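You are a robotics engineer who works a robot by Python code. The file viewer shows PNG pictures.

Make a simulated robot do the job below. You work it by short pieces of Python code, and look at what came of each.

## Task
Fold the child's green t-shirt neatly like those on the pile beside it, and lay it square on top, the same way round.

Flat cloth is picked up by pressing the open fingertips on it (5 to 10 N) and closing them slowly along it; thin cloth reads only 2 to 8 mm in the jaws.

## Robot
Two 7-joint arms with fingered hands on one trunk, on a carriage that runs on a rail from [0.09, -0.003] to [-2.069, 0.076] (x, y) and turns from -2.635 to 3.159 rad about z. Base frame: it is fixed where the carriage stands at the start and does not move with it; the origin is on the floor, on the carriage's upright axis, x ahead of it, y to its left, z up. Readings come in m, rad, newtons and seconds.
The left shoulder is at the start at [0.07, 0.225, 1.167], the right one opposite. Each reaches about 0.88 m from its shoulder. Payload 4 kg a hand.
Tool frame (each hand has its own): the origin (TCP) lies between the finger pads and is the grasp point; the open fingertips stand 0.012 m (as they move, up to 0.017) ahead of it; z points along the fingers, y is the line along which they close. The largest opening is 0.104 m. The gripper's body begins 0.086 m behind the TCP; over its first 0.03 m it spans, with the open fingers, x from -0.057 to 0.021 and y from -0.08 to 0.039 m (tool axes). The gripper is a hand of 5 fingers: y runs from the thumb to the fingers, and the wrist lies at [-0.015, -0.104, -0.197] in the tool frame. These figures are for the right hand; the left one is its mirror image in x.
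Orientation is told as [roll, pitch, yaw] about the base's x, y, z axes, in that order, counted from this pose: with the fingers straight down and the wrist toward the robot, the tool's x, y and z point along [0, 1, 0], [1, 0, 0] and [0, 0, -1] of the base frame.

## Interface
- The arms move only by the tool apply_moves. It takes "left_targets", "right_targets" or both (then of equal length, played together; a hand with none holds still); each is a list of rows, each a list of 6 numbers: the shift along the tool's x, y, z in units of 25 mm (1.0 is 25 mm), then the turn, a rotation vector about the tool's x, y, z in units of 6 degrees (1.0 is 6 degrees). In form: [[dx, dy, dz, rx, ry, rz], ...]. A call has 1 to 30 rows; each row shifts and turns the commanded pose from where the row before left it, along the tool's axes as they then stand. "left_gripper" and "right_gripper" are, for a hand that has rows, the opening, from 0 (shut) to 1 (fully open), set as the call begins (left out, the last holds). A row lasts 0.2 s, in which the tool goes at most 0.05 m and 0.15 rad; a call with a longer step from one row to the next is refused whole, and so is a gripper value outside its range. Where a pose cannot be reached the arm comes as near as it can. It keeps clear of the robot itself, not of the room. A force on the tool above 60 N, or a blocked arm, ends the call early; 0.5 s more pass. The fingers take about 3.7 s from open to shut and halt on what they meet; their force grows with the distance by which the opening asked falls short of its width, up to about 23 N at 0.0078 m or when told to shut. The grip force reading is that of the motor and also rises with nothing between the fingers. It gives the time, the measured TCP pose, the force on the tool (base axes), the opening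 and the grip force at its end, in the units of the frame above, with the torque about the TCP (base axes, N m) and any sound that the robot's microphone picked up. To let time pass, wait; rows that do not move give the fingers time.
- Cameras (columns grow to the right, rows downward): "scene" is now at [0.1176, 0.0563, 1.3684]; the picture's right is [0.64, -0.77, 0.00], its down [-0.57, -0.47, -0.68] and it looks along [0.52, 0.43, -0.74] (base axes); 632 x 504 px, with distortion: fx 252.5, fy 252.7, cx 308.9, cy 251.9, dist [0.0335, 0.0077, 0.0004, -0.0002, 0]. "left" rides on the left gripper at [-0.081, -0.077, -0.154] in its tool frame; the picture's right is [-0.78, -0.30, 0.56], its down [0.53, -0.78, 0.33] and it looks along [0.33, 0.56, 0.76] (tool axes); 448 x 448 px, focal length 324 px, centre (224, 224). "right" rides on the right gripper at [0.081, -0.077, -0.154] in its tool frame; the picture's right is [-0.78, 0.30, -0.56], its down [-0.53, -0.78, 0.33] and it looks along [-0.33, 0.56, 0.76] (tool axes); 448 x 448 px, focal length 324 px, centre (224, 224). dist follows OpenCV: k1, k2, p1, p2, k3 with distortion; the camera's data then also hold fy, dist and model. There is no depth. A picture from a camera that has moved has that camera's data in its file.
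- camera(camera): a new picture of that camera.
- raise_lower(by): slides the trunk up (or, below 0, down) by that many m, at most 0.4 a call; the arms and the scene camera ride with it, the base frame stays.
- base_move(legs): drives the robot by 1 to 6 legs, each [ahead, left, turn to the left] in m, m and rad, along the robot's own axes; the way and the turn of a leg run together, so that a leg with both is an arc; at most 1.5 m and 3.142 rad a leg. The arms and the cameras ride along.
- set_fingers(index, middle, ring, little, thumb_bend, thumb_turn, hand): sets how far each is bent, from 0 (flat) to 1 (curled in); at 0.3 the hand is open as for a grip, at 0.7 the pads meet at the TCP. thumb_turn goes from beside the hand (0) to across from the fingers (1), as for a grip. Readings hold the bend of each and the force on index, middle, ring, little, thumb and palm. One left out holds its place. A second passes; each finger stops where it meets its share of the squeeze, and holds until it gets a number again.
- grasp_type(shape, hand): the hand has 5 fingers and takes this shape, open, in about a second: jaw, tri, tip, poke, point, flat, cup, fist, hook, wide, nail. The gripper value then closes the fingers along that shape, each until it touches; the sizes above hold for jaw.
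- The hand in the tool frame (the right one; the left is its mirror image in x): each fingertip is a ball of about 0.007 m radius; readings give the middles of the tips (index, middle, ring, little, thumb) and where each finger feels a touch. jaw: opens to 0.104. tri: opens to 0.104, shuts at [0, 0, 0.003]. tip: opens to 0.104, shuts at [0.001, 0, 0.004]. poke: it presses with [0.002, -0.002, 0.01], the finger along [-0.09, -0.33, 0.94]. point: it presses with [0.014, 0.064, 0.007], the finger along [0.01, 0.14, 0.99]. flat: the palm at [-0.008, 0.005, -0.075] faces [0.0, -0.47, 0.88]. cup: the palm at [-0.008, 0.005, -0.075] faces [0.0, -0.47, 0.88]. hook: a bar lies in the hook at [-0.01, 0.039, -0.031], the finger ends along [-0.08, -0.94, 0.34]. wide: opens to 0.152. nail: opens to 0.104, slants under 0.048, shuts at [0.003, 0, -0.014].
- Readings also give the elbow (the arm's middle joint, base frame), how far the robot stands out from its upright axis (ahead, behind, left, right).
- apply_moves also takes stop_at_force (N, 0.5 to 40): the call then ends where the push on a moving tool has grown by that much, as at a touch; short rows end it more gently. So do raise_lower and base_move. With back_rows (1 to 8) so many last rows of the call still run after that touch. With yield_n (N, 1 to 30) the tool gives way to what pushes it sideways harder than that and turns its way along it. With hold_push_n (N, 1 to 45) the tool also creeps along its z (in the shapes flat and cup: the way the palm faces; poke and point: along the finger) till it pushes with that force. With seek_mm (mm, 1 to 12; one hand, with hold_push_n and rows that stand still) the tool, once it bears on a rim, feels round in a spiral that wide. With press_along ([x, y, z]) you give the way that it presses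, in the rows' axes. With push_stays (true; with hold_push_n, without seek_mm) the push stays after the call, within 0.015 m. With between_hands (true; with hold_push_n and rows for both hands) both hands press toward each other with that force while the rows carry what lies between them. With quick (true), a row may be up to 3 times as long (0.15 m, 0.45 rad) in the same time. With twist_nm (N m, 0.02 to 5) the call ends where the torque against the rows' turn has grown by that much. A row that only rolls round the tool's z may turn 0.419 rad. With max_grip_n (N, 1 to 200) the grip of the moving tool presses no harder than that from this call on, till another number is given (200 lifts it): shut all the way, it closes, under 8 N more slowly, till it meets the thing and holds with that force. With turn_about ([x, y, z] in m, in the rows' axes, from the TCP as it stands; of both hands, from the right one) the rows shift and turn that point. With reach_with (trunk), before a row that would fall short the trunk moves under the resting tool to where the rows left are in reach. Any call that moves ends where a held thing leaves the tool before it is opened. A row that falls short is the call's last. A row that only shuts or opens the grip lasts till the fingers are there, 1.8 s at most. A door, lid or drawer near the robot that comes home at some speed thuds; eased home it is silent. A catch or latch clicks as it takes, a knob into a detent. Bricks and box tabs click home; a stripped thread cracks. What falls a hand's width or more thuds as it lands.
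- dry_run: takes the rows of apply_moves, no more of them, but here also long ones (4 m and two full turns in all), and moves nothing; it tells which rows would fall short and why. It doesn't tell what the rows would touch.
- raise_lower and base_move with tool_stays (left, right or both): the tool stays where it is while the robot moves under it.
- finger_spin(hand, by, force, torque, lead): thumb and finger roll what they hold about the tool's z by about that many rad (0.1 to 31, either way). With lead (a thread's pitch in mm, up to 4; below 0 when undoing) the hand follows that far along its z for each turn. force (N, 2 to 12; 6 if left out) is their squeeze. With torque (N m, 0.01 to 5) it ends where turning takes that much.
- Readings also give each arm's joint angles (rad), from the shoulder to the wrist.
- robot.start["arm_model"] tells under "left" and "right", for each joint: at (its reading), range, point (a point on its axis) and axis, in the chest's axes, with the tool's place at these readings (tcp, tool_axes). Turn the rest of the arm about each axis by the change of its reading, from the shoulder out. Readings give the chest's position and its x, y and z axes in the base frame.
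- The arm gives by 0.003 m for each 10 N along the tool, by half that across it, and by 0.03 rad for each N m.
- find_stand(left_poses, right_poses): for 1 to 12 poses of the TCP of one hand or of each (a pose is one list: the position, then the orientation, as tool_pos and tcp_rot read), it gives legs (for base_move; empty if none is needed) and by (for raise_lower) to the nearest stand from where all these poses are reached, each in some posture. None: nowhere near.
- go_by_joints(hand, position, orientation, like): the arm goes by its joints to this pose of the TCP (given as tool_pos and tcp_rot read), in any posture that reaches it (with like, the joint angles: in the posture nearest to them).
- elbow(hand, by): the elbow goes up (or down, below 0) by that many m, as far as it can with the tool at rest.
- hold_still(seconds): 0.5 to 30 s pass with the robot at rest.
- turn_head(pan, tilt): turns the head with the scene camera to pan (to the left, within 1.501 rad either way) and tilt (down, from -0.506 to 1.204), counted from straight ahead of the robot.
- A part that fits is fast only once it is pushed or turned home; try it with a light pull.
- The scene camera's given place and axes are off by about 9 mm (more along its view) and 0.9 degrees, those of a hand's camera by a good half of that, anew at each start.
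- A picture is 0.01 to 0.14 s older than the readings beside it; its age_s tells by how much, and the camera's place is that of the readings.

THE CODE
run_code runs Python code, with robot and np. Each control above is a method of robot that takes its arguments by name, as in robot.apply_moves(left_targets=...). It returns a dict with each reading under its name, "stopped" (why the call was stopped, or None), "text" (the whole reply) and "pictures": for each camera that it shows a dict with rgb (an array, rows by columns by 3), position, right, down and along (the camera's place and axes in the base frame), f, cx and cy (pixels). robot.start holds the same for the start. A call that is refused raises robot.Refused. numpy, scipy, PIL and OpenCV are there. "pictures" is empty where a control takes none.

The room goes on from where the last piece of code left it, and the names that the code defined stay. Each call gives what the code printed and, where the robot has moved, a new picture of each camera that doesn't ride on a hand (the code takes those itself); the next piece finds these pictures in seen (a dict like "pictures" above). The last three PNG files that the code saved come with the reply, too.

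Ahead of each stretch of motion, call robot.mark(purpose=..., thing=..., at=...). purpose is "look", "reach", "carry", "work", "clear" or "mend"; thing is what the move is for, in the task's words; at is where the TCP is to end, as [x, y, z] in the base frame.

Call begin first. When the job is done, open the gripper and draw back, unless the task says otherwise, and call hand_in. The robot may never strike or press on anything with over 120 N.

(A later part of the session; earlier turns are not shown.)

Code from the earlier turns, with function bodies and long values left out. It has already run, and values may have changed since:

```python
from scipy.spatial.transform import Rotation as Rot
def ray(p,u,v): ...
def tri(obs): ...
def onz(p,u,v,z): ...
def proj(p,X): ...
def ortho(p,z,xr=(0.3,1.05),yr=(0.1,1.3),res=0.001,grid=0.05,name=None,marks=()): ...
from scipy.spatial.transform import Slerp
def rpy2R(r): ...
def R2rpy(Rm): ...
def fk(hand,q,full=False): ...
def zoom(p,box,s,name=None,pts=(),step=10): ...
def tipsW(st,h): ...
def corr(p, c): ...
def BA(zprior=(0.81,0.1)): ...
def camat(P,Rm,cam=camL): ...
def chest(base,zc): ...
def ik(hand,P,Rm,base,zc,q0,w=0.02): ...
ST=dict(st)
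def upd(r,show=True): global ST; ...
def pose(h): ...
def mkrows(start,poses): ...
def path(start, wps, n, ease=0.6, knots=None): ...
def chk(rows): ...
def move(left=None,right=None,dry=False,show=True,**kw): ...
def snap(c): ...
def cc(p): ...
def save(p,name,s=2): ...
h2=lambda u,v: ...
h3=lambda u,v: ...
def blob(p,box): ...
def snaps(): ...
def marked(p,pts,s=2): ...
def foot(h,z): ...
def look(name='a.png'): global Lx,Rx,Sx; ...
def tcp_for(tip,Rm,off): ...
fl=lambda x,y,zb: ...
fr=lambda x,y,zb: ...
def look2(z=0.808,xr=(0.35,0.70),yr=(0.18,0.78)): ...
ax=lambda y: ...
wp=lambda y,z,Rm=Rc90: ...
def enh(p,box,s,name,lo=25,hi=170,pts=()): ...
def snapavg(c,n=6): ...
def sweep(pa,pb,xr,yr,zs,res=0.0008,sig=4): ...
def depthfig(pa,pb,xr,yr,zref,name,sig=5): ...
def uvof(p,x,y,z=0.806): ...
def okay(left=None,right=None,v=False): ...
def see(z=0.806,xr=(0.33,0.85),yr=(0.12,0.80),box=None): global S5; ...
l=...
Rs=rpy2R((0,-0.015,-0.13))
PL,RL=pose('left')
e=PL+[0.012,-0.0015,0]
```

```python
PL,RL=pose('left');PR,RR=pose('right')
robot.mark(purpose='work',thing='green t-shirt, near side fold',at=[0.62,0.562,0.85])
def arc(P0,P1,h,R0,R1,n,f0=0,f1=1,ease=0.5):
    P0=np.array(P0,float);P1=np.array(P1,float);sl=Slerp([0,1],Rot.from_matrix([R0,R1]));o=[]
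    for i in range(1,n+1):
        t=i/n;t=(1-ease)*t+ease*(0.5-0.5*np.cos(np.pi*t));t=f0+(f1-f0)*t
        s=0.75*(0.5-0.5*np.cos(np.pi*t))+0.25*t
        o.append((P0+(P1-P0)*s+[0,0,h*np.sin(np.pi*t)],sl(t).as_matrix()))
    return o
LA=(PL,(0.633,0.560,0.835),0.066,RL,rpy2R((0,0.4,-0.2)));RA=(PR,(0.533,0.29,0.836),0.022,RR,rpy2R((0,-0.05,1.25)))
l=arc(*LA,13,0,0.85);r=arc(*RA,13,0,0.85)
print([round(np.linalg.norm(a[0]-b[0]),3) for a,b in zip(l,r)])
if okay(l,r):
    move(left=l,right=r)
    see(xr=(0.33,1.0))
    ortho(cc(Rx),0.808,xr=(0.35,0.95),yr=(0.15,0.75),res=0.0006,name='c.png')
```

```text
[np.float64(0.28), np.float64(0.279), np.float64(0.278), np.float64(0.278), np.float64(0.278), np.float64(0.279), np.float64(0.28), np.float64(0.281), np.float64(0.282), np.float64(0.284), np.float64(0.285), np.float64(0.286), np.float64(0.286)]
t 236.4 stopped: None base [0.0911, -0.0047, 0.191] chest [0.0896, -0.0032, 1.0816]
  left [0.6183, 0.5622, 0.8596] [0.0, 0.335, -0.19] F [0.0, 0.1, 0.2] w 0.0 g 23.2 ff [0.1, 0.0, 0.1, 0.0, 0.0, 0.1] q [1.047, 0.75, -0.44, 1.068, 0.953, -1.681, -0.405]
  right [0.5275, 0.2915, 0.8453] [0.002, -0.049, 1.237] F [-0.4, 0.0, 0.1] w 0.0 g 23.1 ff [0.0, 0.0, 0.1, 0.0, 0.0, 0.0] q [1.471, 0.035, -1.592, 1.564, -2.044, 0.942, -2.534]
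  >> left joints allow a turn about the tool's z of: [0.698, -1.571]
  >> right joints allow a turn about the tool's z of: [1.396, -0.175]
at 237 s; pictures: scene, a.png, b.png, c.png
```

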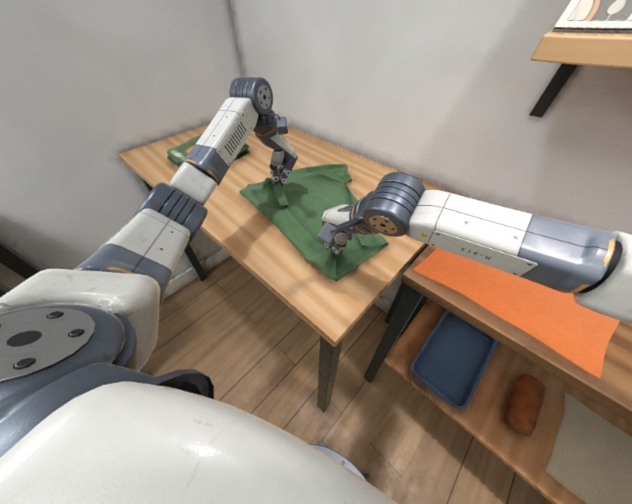

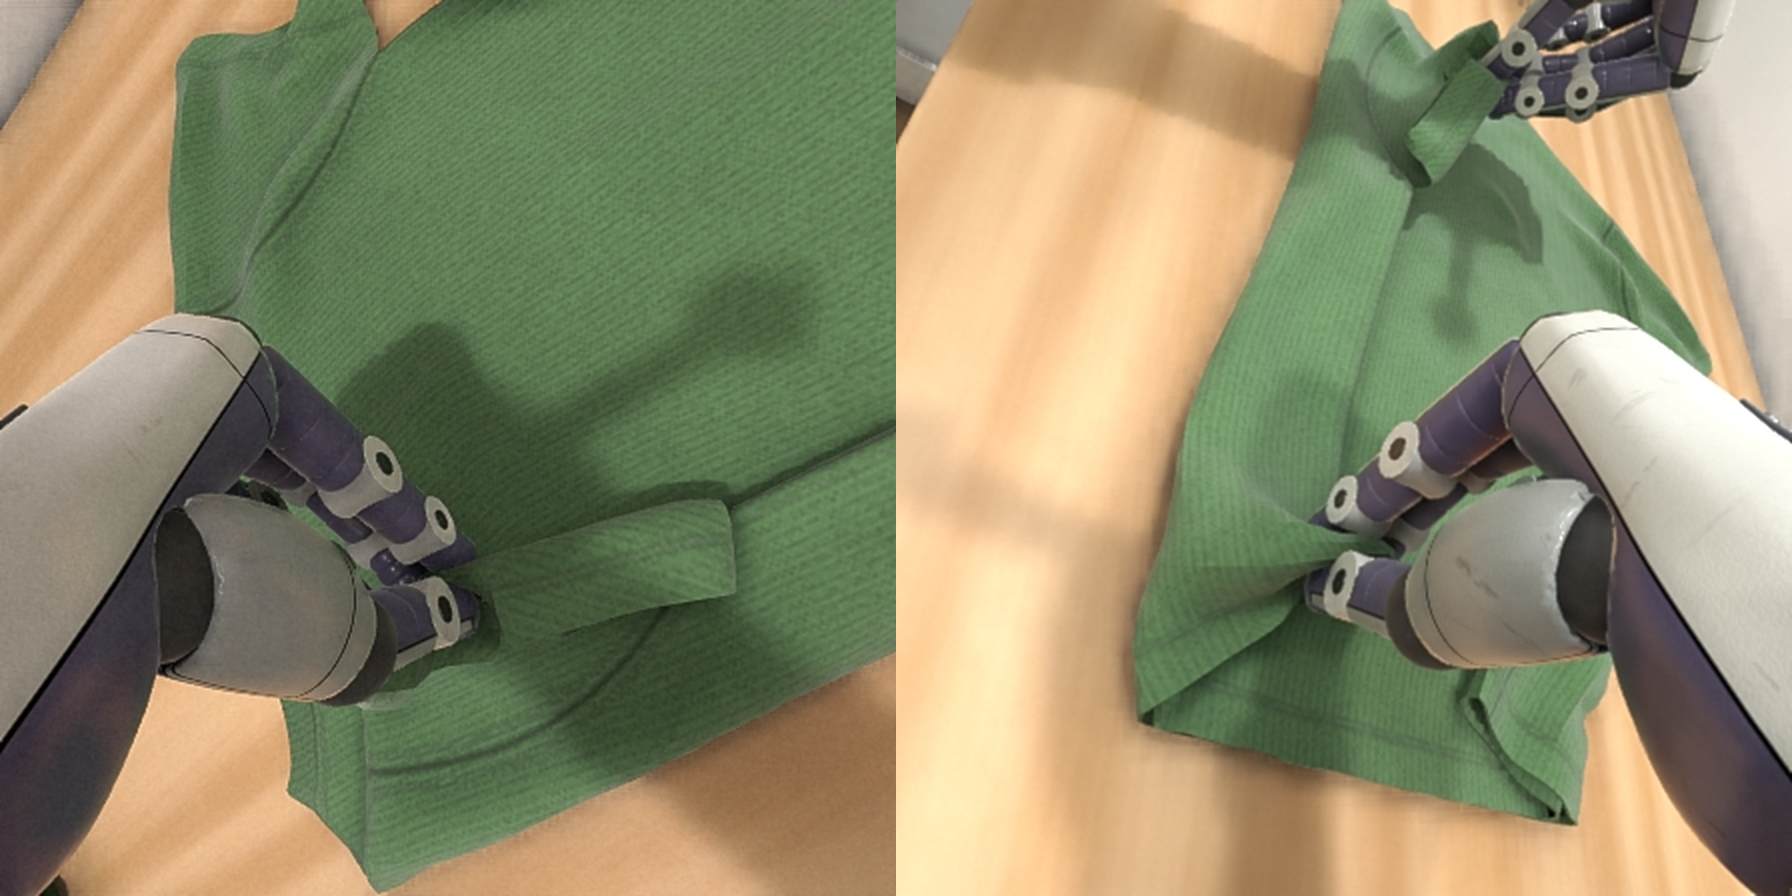

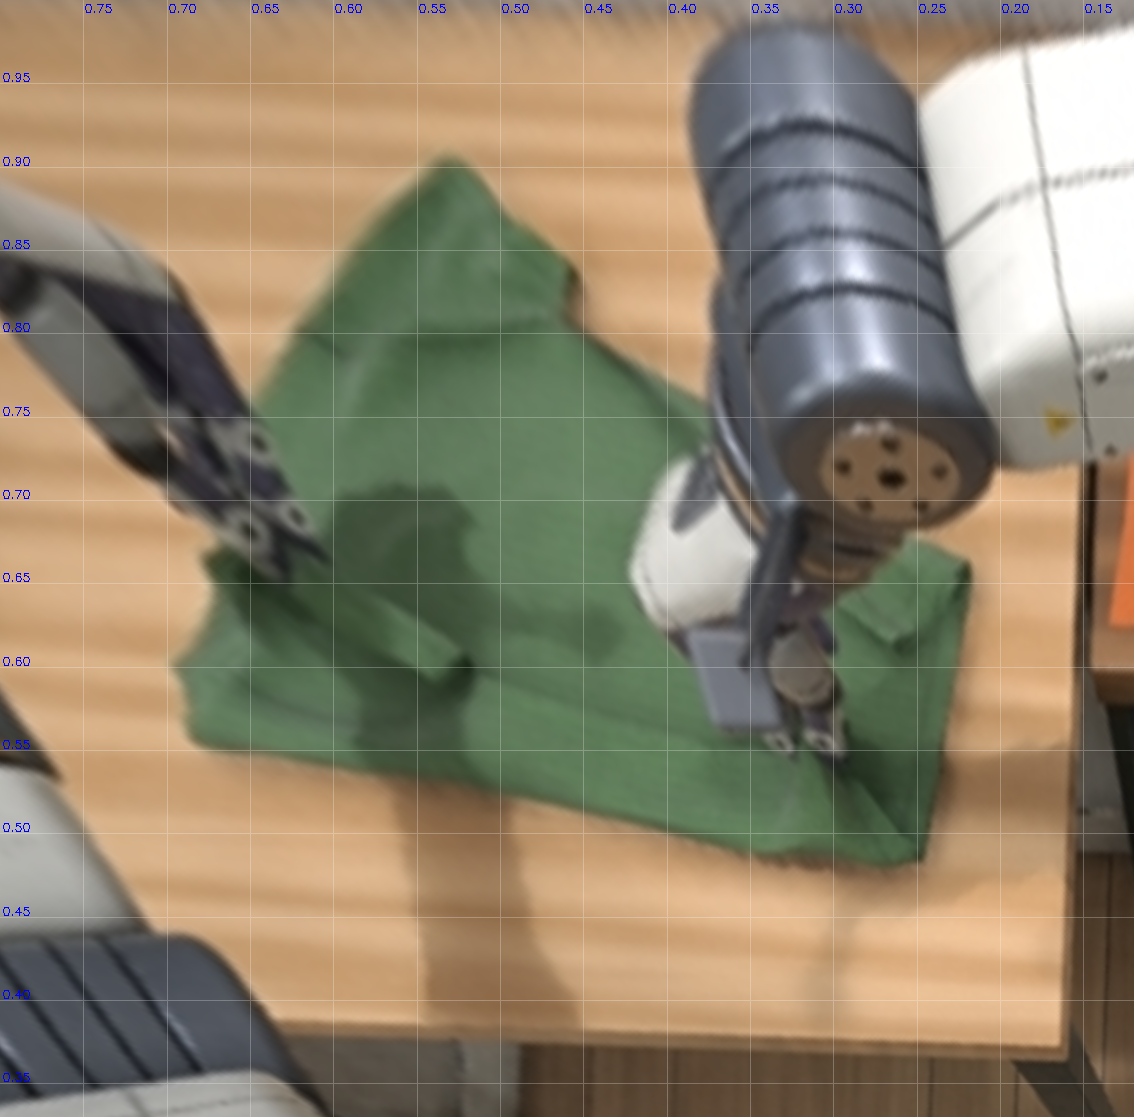

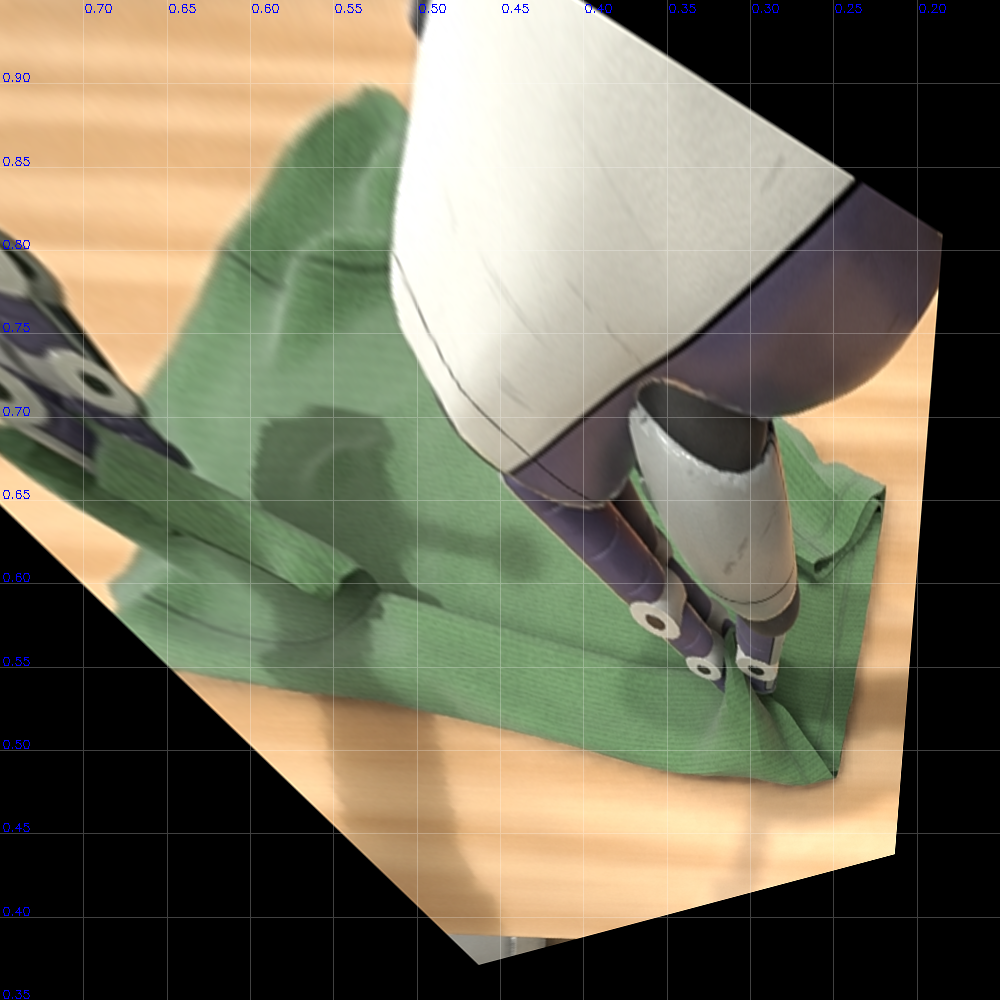

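```python
PL,RL=pose('left');PR,RR=pose('right')
robot.mark(purpose='work',thing='green t-shirt, near side fold',at=[0.641,0.56,0.835])
l=path((PL,RL),[((0.641,0.560,0.835),rpy2R((0,0.3,-0.2)))],4);r=path((PR,RR),[((0.523,0.287,0.828),rpy2R((0,0.0,1.2)))],4)
Rw=rpy2R((0,0.2,1.1))
midoff=np.array([-0.003,0.029,0.0035])   # between index and middle tips at opening 0.42
def fsw(tip,Rm,off=midoff): return (tcp_for(tip,Rm,off),Rm)
sw=[fsw((0.528,0.318,0.820),Rw),fsw((0.514,0.235,0.8185),Rw),fsw((0.511,0.215,0.835),Rw)]
r2=[r[-1]]*2+path(r[-1],[sw[0]],4)+path(sw[0],sw[1:],9,ease=0.3)
if okay(l+[l[-1]]*len(r2),r+r2):
    move(left=l,right=r)
    move(right=r2,right_gripper=0.42)
    look2(0.808,(0.40,0.80),(0.15,0.65))
```

```text
t 237.7 stopped: None base [0.0911, -0.0047, 0.191] chest [0.0896, -0.0032, 1.0816]
  left [0.641, 0.5604, 0.835] [-0.005, 0.302, -0.202] F [-0.2, 0.3, 0.1] w 0.0 g 22.5 ff [0.0, 0.0, 0.0, 0.0, 0.1, 0.1] q [1.054, 0.7, -0.449, 0.969, 0.937, -1.59, -0.457]
  right [0.5227, 0.2874, 0.8281] [-0.002, -0.002, 1.206] F [-0.2, -0.1, 0.1] w 0.0 g 22.8 ff [0.1, 0.0, 0.0, 0.0, 0.1, 0.1] q [1.461, 0.017, -1.618, 1.553, -2.054, 0.976, -2.492]
  >> left joints allow a turn about the tool's z of: [0.524, -2.269]
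  >> right joints allow a turn about the tool's z of: [1.396, -0.175]
t 241.4 stopped: None base [0.0911, -0.0047, 0.191] chest [0.0896, -0.0032, 1.0819]
  left [0.6408, 0.5601, 0.835] [-0.005, 0.302, -0.202] F [-0.7, -1.2, 0.1] w 0.0 g 22.7 ff [0.1, 0.0, 0.0, 0.0, 0.0, 0.0] q [1.052, 0.702, -0.449, 0.97, 0.937, -1.59, -0.456]
  right [0.496, 0.192, 0.8441] [0.0, 0.199, 1.098] F [0.5, 1.9, -0.3] w 0.0452 g 0.0 ff [0.1, 0.0, 0.0, 0.0, 0.1, 0.0] q [1.531, 0.173, -1.6, 1.803, -1.929, 1.216, -2.36]
  >> right joints allow a turn about the tool's z of: [1.92, -0.349]
at 243 s; pictures: scene, a.png, c.png
```

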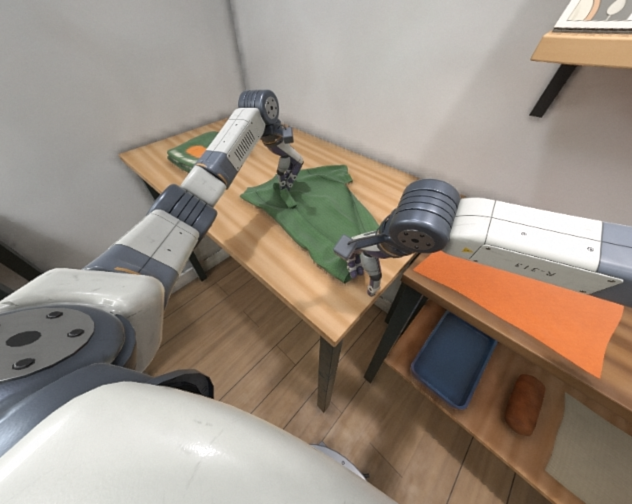

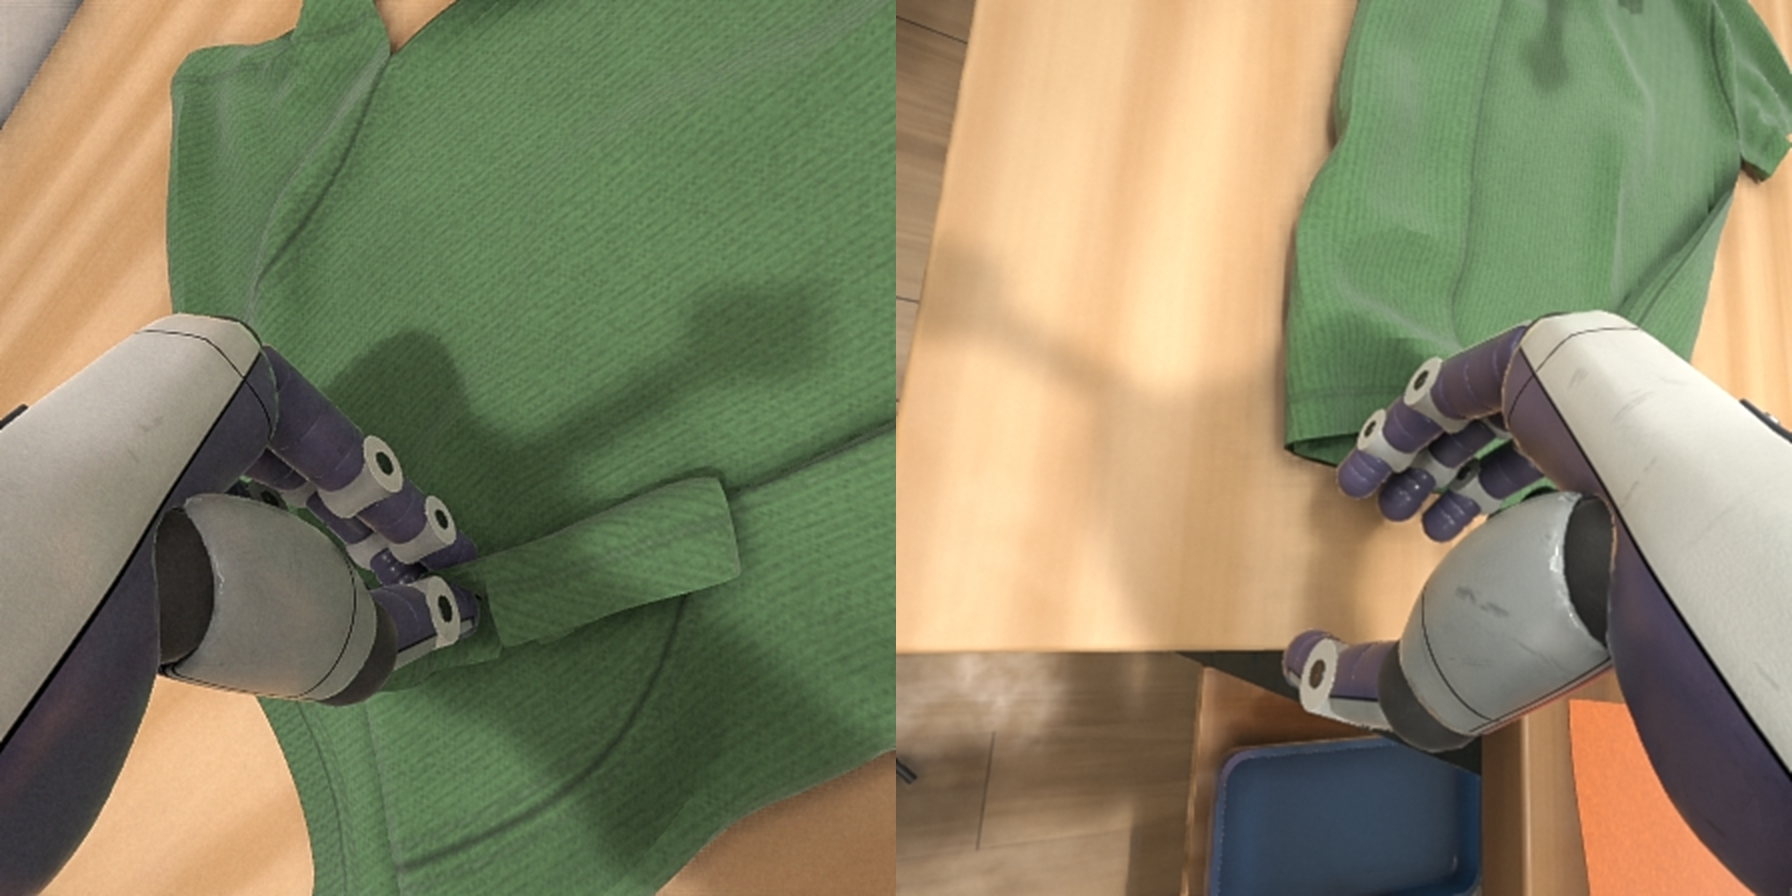

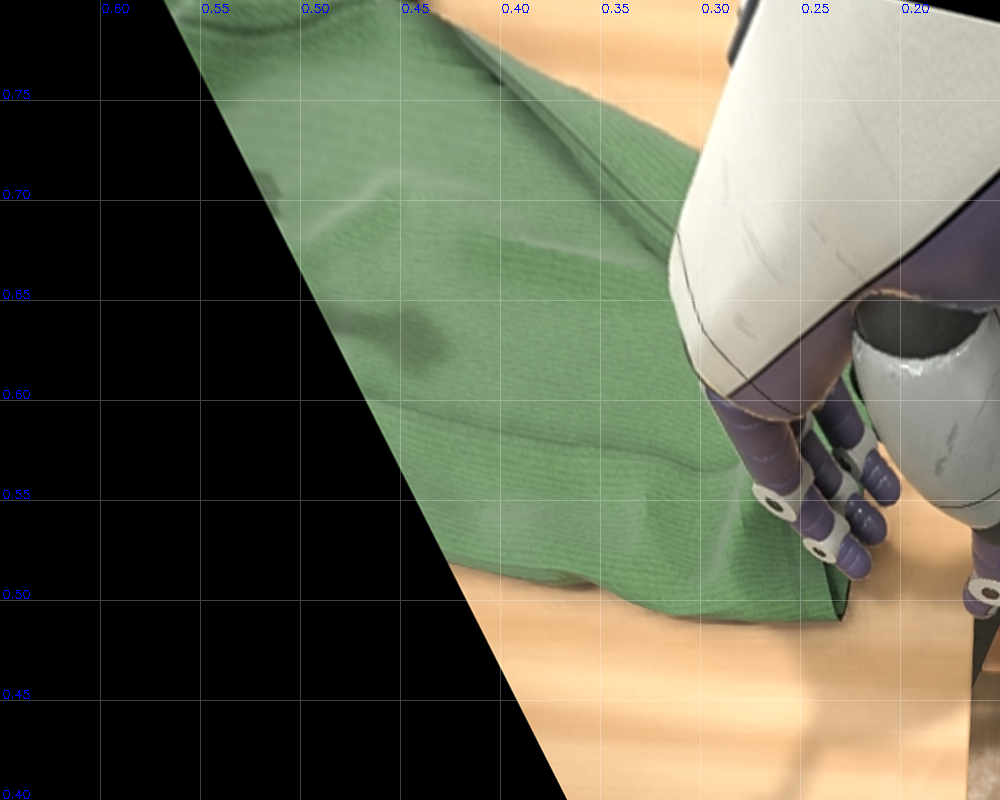

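```python
r=upd(robot.hold_still(seconds=0.5))
S5=snapavg('scene',6);enh(S5,(290,205,410,305),9,'b.png',lo=10,hi=200,pts=[proj(cc(S5),t) for t in tipsW(ST,'right')])
R5=snapavg('right',4);enh(R5,(170,130,370,300),5,'a.png',lo=10,hi=170)
print(tipsW(ST,'right'))
```

```text
t 243.4 stopped: None base [0.0911, -0.0047, 0.191] chest [0.0896, -0.0033, 1.0819]
  left [0.6408, 0.5601, 0.835] [-0.004, 0.302, -0.202] F [-0.1, 0.2, 0.1] w 0.0 g 23.0 ff [0.0, 0.0, 0.0, 0.0, 0.0, 0.0] q [1.052, 0.702, -0.449, 0.972, 0.937, -1.59, -0.456]
  right [0.496, 0.1917, 0.844] [-0.002, 0.201, 1.098] F [-0.2, 0.2, -0.1] w 0.0436 g 0.1 ff [0.1, 0.1, 0.0, 0.1, 0.0, 0.0] q [1.531, 0.171, -1.6, 1.801, -1.927, 1.216, -2.361]
[[0.5032 0.2178 0.8351]
 [0.5184 0.2115 0.8344]
 [0.5339 0.2038 0.8384]
 [0.5485 0.2021 0.8491]
 [0.4819 0.1653 0.8474]]
at 243 s; pictures: scene, b.png, a.png
```

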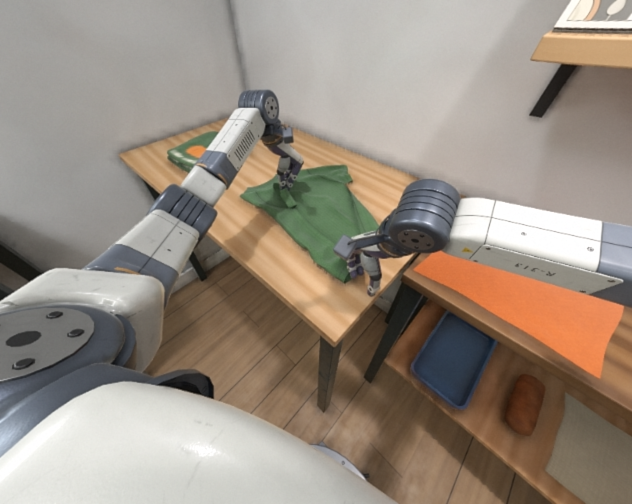

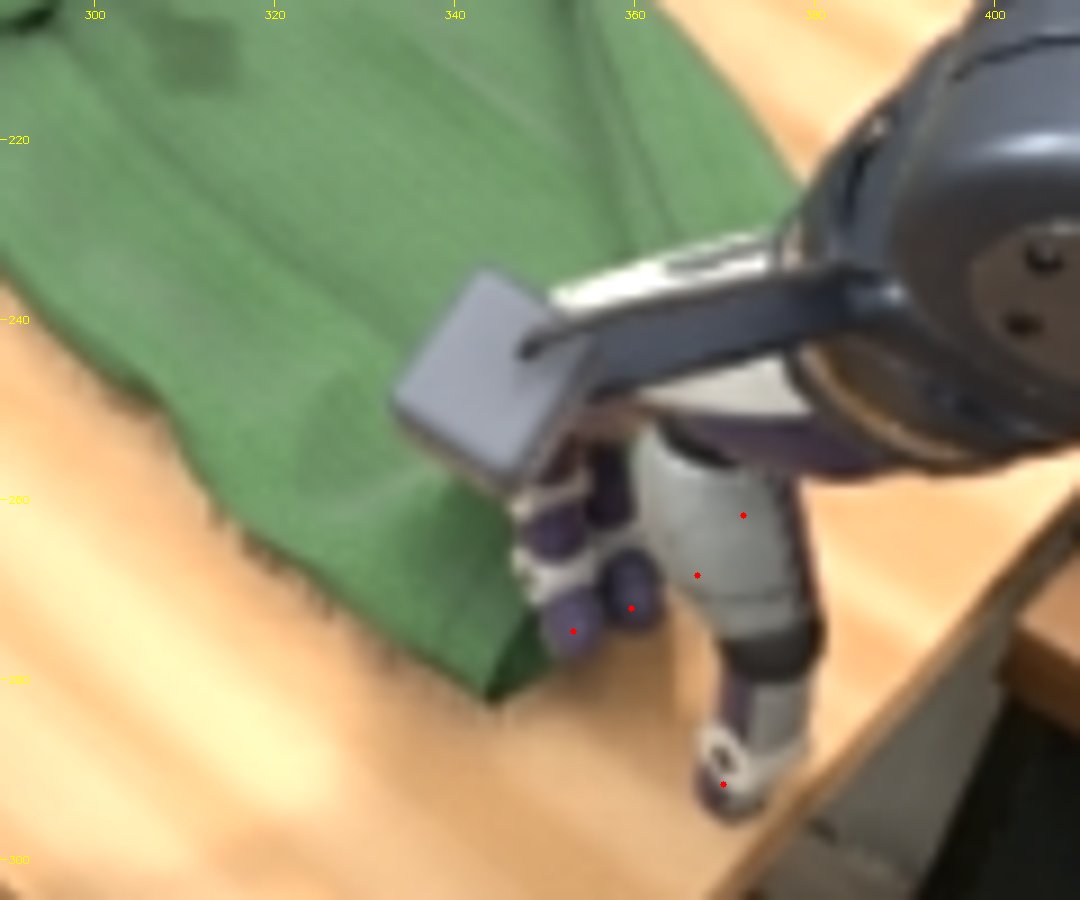

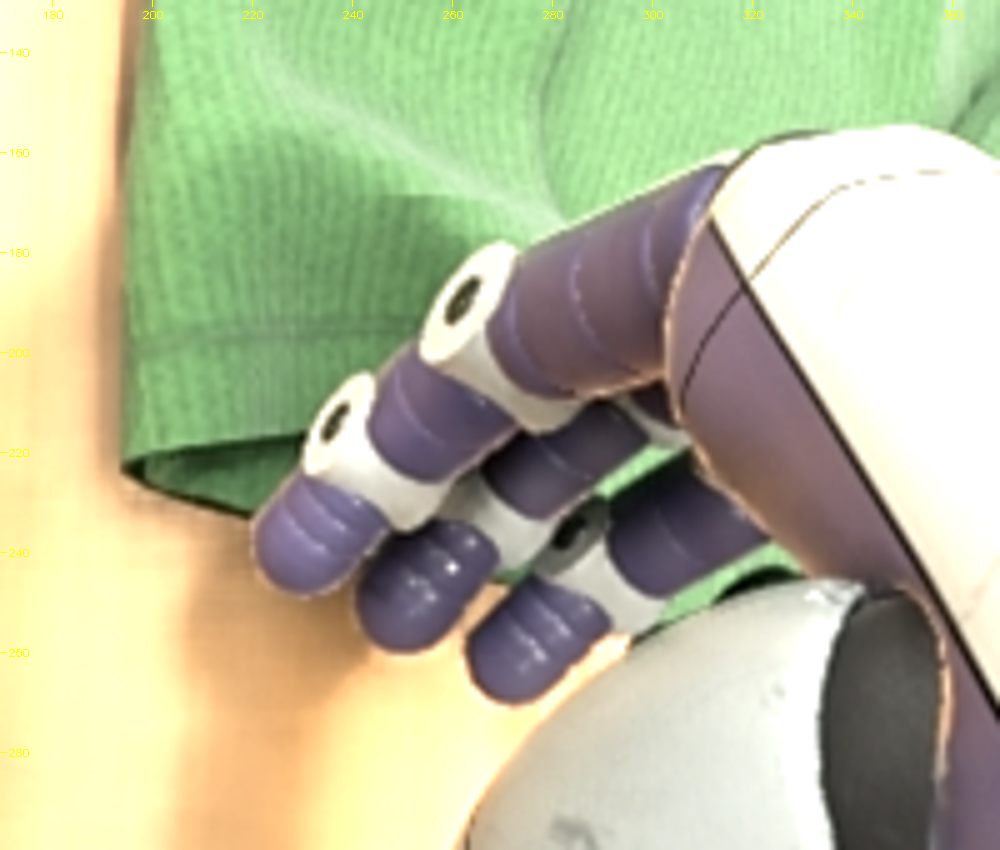

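```python
PL,RL=pose('left');PR,RR=pose('right')
robot.mark(purpose='work',thing='green t-shirt, near sleeve',at=[0.74,0.50,0.85])
Rw=rpy2R((0,-0.25,-0.35));thoff=np.array([0,-0.029,0.0025])
sw=[fsw((0.606,0.560,0.8205),Rw,thoff),fsw((0.700,0.522,0.819),Rw,thoff),fsw((0.715,0.516,0.845),Rw,thoff)]
l=[(PL,RL)]*2+path((PL,RL),[sw[0]],5)+path(sw[0],sw[1:],10,ease=0.3)
r=path((PR,RR),[(PR+[0,0.0,0.05],RR),((0.50,0.24,0.97),rpy2R((0,0.15,1.0)))],len(l))
if okay(l,r):
    move(left=l,right=r,left_gripper=0.42)
    see(xr=(0.33,1.0))
    ortho(cc(Rx),0.808,xr=(0.35,0.95),yr=(0.15,0.75),res=0.0006,name='c.png')
```

```text
Traceback (most recent call last):
  File "code94", line 8, in <module>
    move(left=l,right=r,left_gripper=0.42)
    ~~~~^^^^^^^^^^^^^^^^^^^^^^^^^^^^^^^^^^
  File "code9", line 43, in move
    r=robot.apply_moves(**a,**kw);LOG.append(r);return upd(r,show)
Refused: row 5 steps farther than a row can; nothing moved
at 243 s; pictures: scene
```

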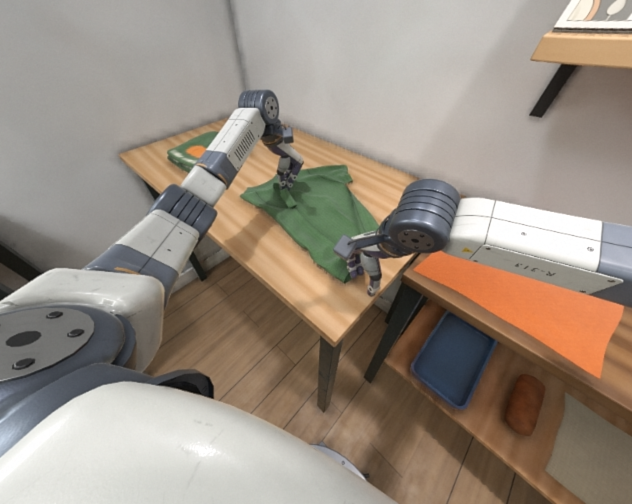

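```python
l=[(PL,RL)]*2+path((PL,RL),[sw[0]],6,ease=0.3)+path(sw[0],sw[1:],10,ease=0.3)
r=path((PR,RR),[(PR+[0,0.0,0.05],RR),((0.50,0.24,0.97),rpy2R((0,0.15,1.0)))],len(l))
print(chk(mkrows((PL,RL),l)))
if okay(l,r):
    move(left=l,right=r,left_gripper=0.42)
    see(xr=(0.33,1.0))
    ortho(cc(Rx),0.808,xr=(0.35,0.95),yr=(0.15,0.75),res=0.0006,name='c.png')
```

```text
(np.float64(0.0157), np.float64(0.109))
t 247.4 stopped: None base [0.0911, -0.0047, 0.191] chest [0.0897, -0.0033, 1.0819]
  left [0.7409, 0.5059, 0.8549] [-0.002, -0.25, -0.353] F [0.1, 0.1, 0.0] w 0.0428 g 0.1 ff [0.0, 0.0, 0.0, 0.0, 0.0, 0.1] q [0.944, 0.6, -0.248, 0.993, 1.143, -1.197, -0.698]
  right [0.5001, 0.2401, 0.9701] [0.002, 0.154, 1.0] F [-0.2, 0.0, -0.3] w 0.0436 g 0.0 ff [0.0, 0.0, 0.1, 0.1, 0.0, 0.0] q [1.728, 0.04, -1.44, 1.639, -1.759, 1.354, -2.314]
  >> left joints allow a turn about the tool's z of: [0.524, -2.443]
  >> right joints allow a turn about the tool's z of: [1.396, -0.524]
at 247 s; pictures: scene, a.png, b.png, c.png
```

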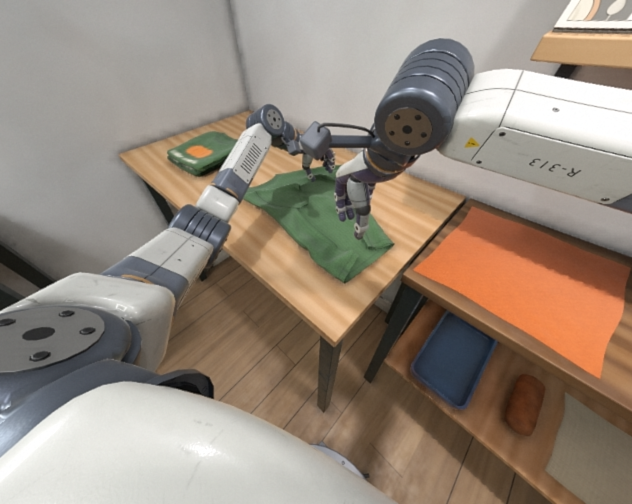

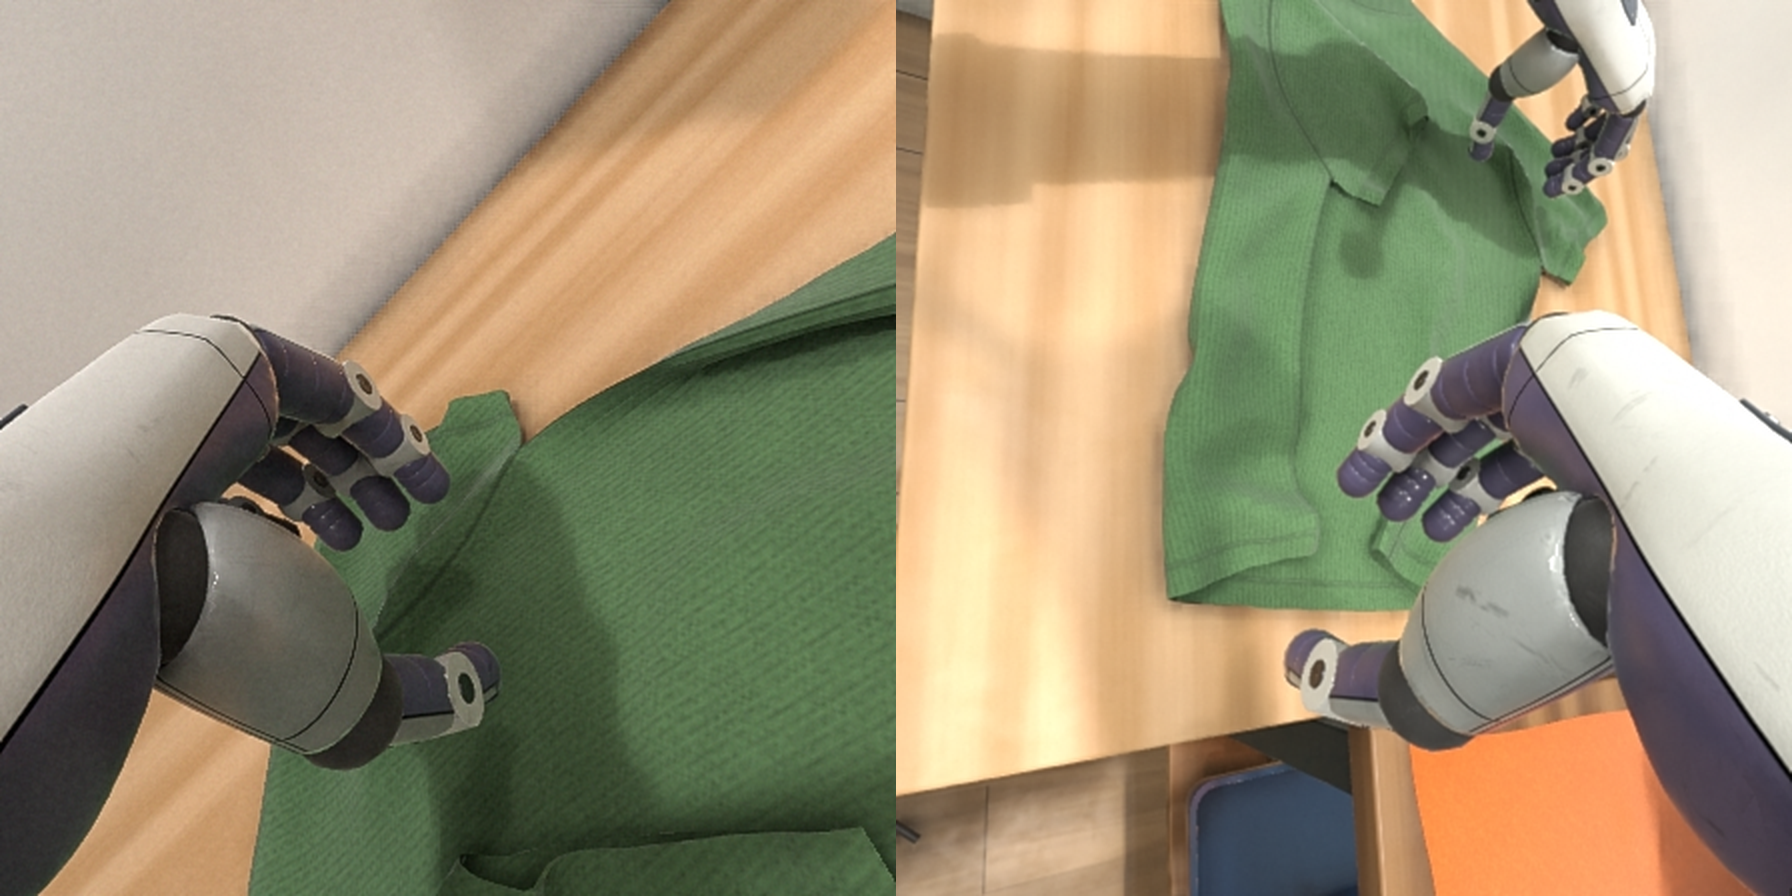

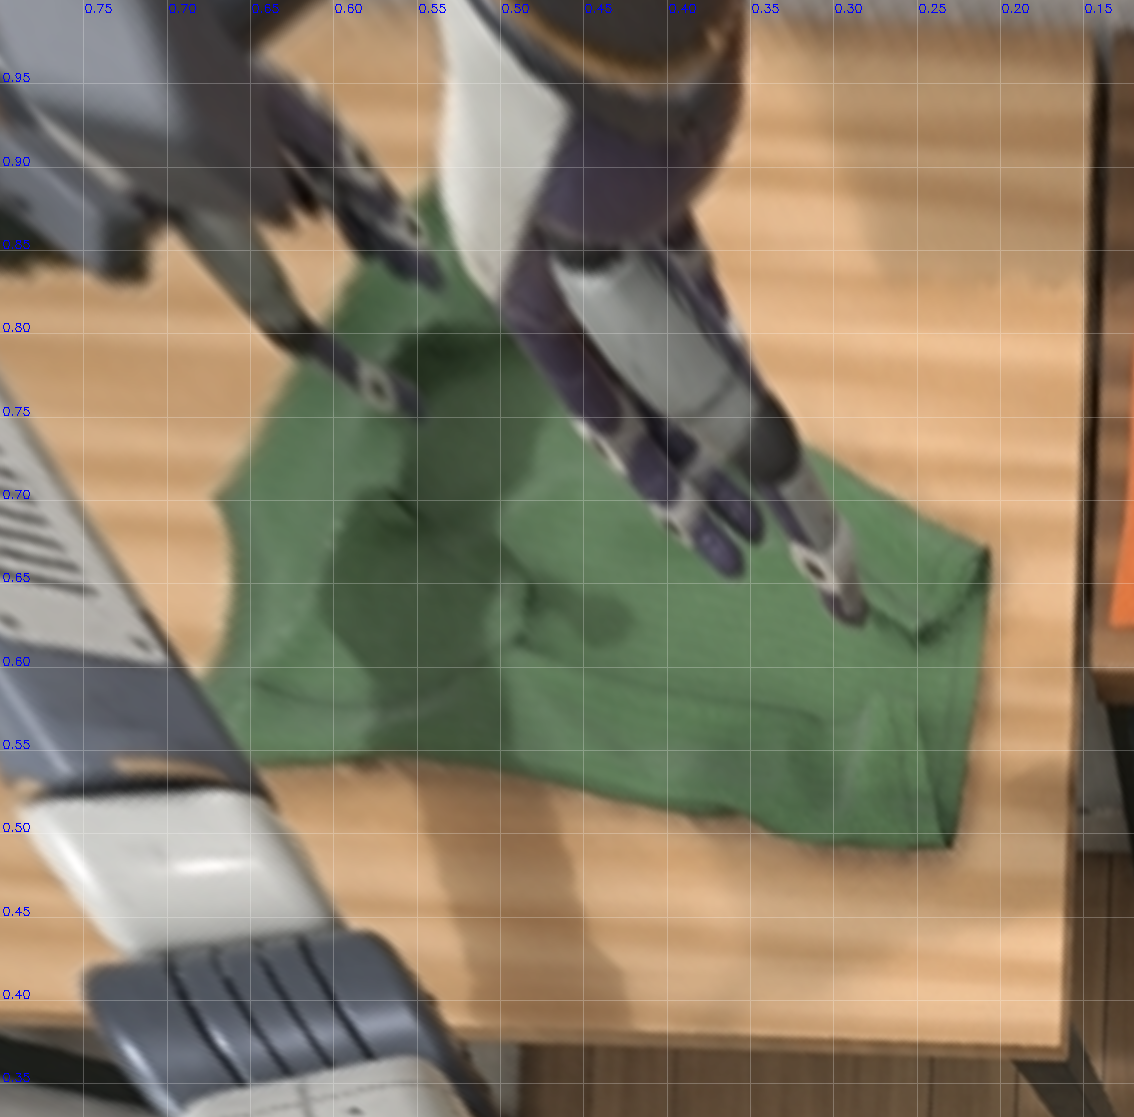

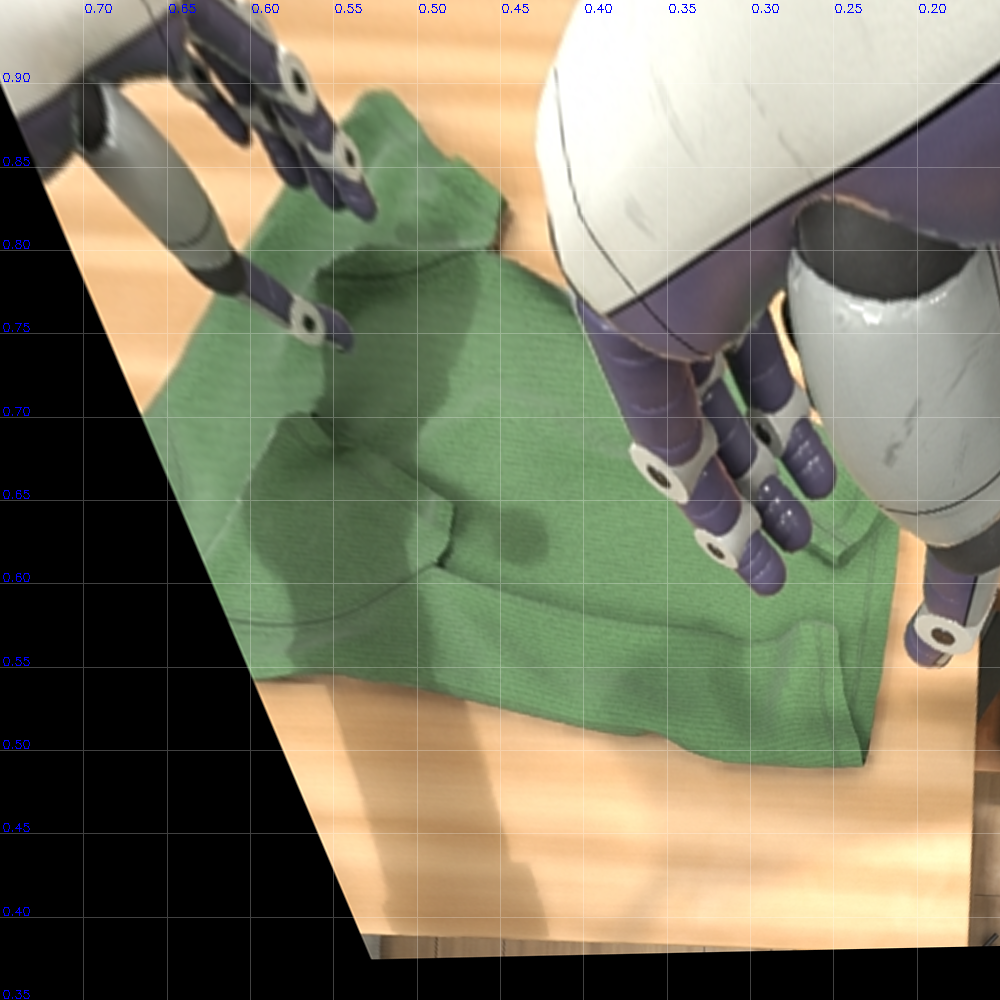

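```python
PL,RL=pose('left')
robot.mark(purpose='work',thing='green t-shirt',at=[0.49,0.431,0.814])
Rs=rpy2R((0,0.0,-1.2));Re=rpy2R((0,0.0,-1.2+np.radians(8.2)))
w=path((PL,RL),[((0.67,0.485,0.872),rpy2R((0,-0.1,-0.8))),((0.597,0.462,0.85),Rs),((0.59,0.46,0.821),Rs)],12,ease=0.4)
l=w+path(w[-1],[((0.49,0.431,0.812),Re)],10)
print(chk(mkrows((PL,RL),l)))
if okay(l):
    move(left=w,left_gripper=0.9,show=False)
    move(left=[pose('left')]*4,hold_push_n=5)
    PL,RL=pose('left')
    move(left=path((PL,RL),[((0.49,0.431,PL[2]),Re)],11))
    see(xr=(0.33,1.0))
    ortho(cc(Rx),0.808,xr=(0.35,0.95),yr=(0.15,0.75),res=0.0006,name='c.png')
```

```text
(np.float64(0.0215), np.float64(0.099))
t 251.4 stopped: None base [0.0911, -0.0047, 0.191] chest [0.0894, -0.0035, 1.082]
  left [0.5904, 0.4603, 0.8141] [0.005, 0.002, -1.197] F [-0.2, 0.1, 2.4] w 0.0917 g 0.1 ff [0.1, 0.0, 0.0, 0.0, 0.0, 0.1] q [0.799, 0.733, -0.305, 1.227, 1.421, -1.742, -1.232]
  right [0.4998, 0.24, 0.9702] [0.002, 0.154, 1.0] F [-0.3, 0.0, -0.2] w 0.0436 g 0.1 ff [0.1, 0.1, 0.1, 0.0, 0.0, 0.0] q [1.728, 0.04, -1.44, 1.641, -1.759, 1.353, -2.314]
  >> left joints allow a turn about the tool's z of: [1.745, -2.443]
t 254.2 stopped: None base [0.0911, -0.0047, 0.191] chest [0.0896, -0.0034, 1.0819]
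  left [0.4898, 0.4309, 0.8138] [-0.002, 0.004, -1.056] F [0.7, 1.3, 2.7] w 0.0898 g 0.0 ff [0.1, 0.0, 0.1, 0.0, 0.0, 0.0] q [0.347, 0.918, -0.051, 1.749, 1.532, -1.621, -0.925]
  right [0.5, 0.2401, 0.97] [0.002, 0.154, 1.0] F [-0.3, 0.0, -0.2] w 0.0436 g 0.0 ff [0.1, 0.1, 0.1, 0.0, 0.1, 0.0] q [1.728, 0.04, -1.44, 1.641, -1.759, 1.353, -2.314]
  >> left joints allow a turn about the tool's z of: [2.443, -2.094]
at 254 s; pictures: scene, a.png, b.png, c.png
```

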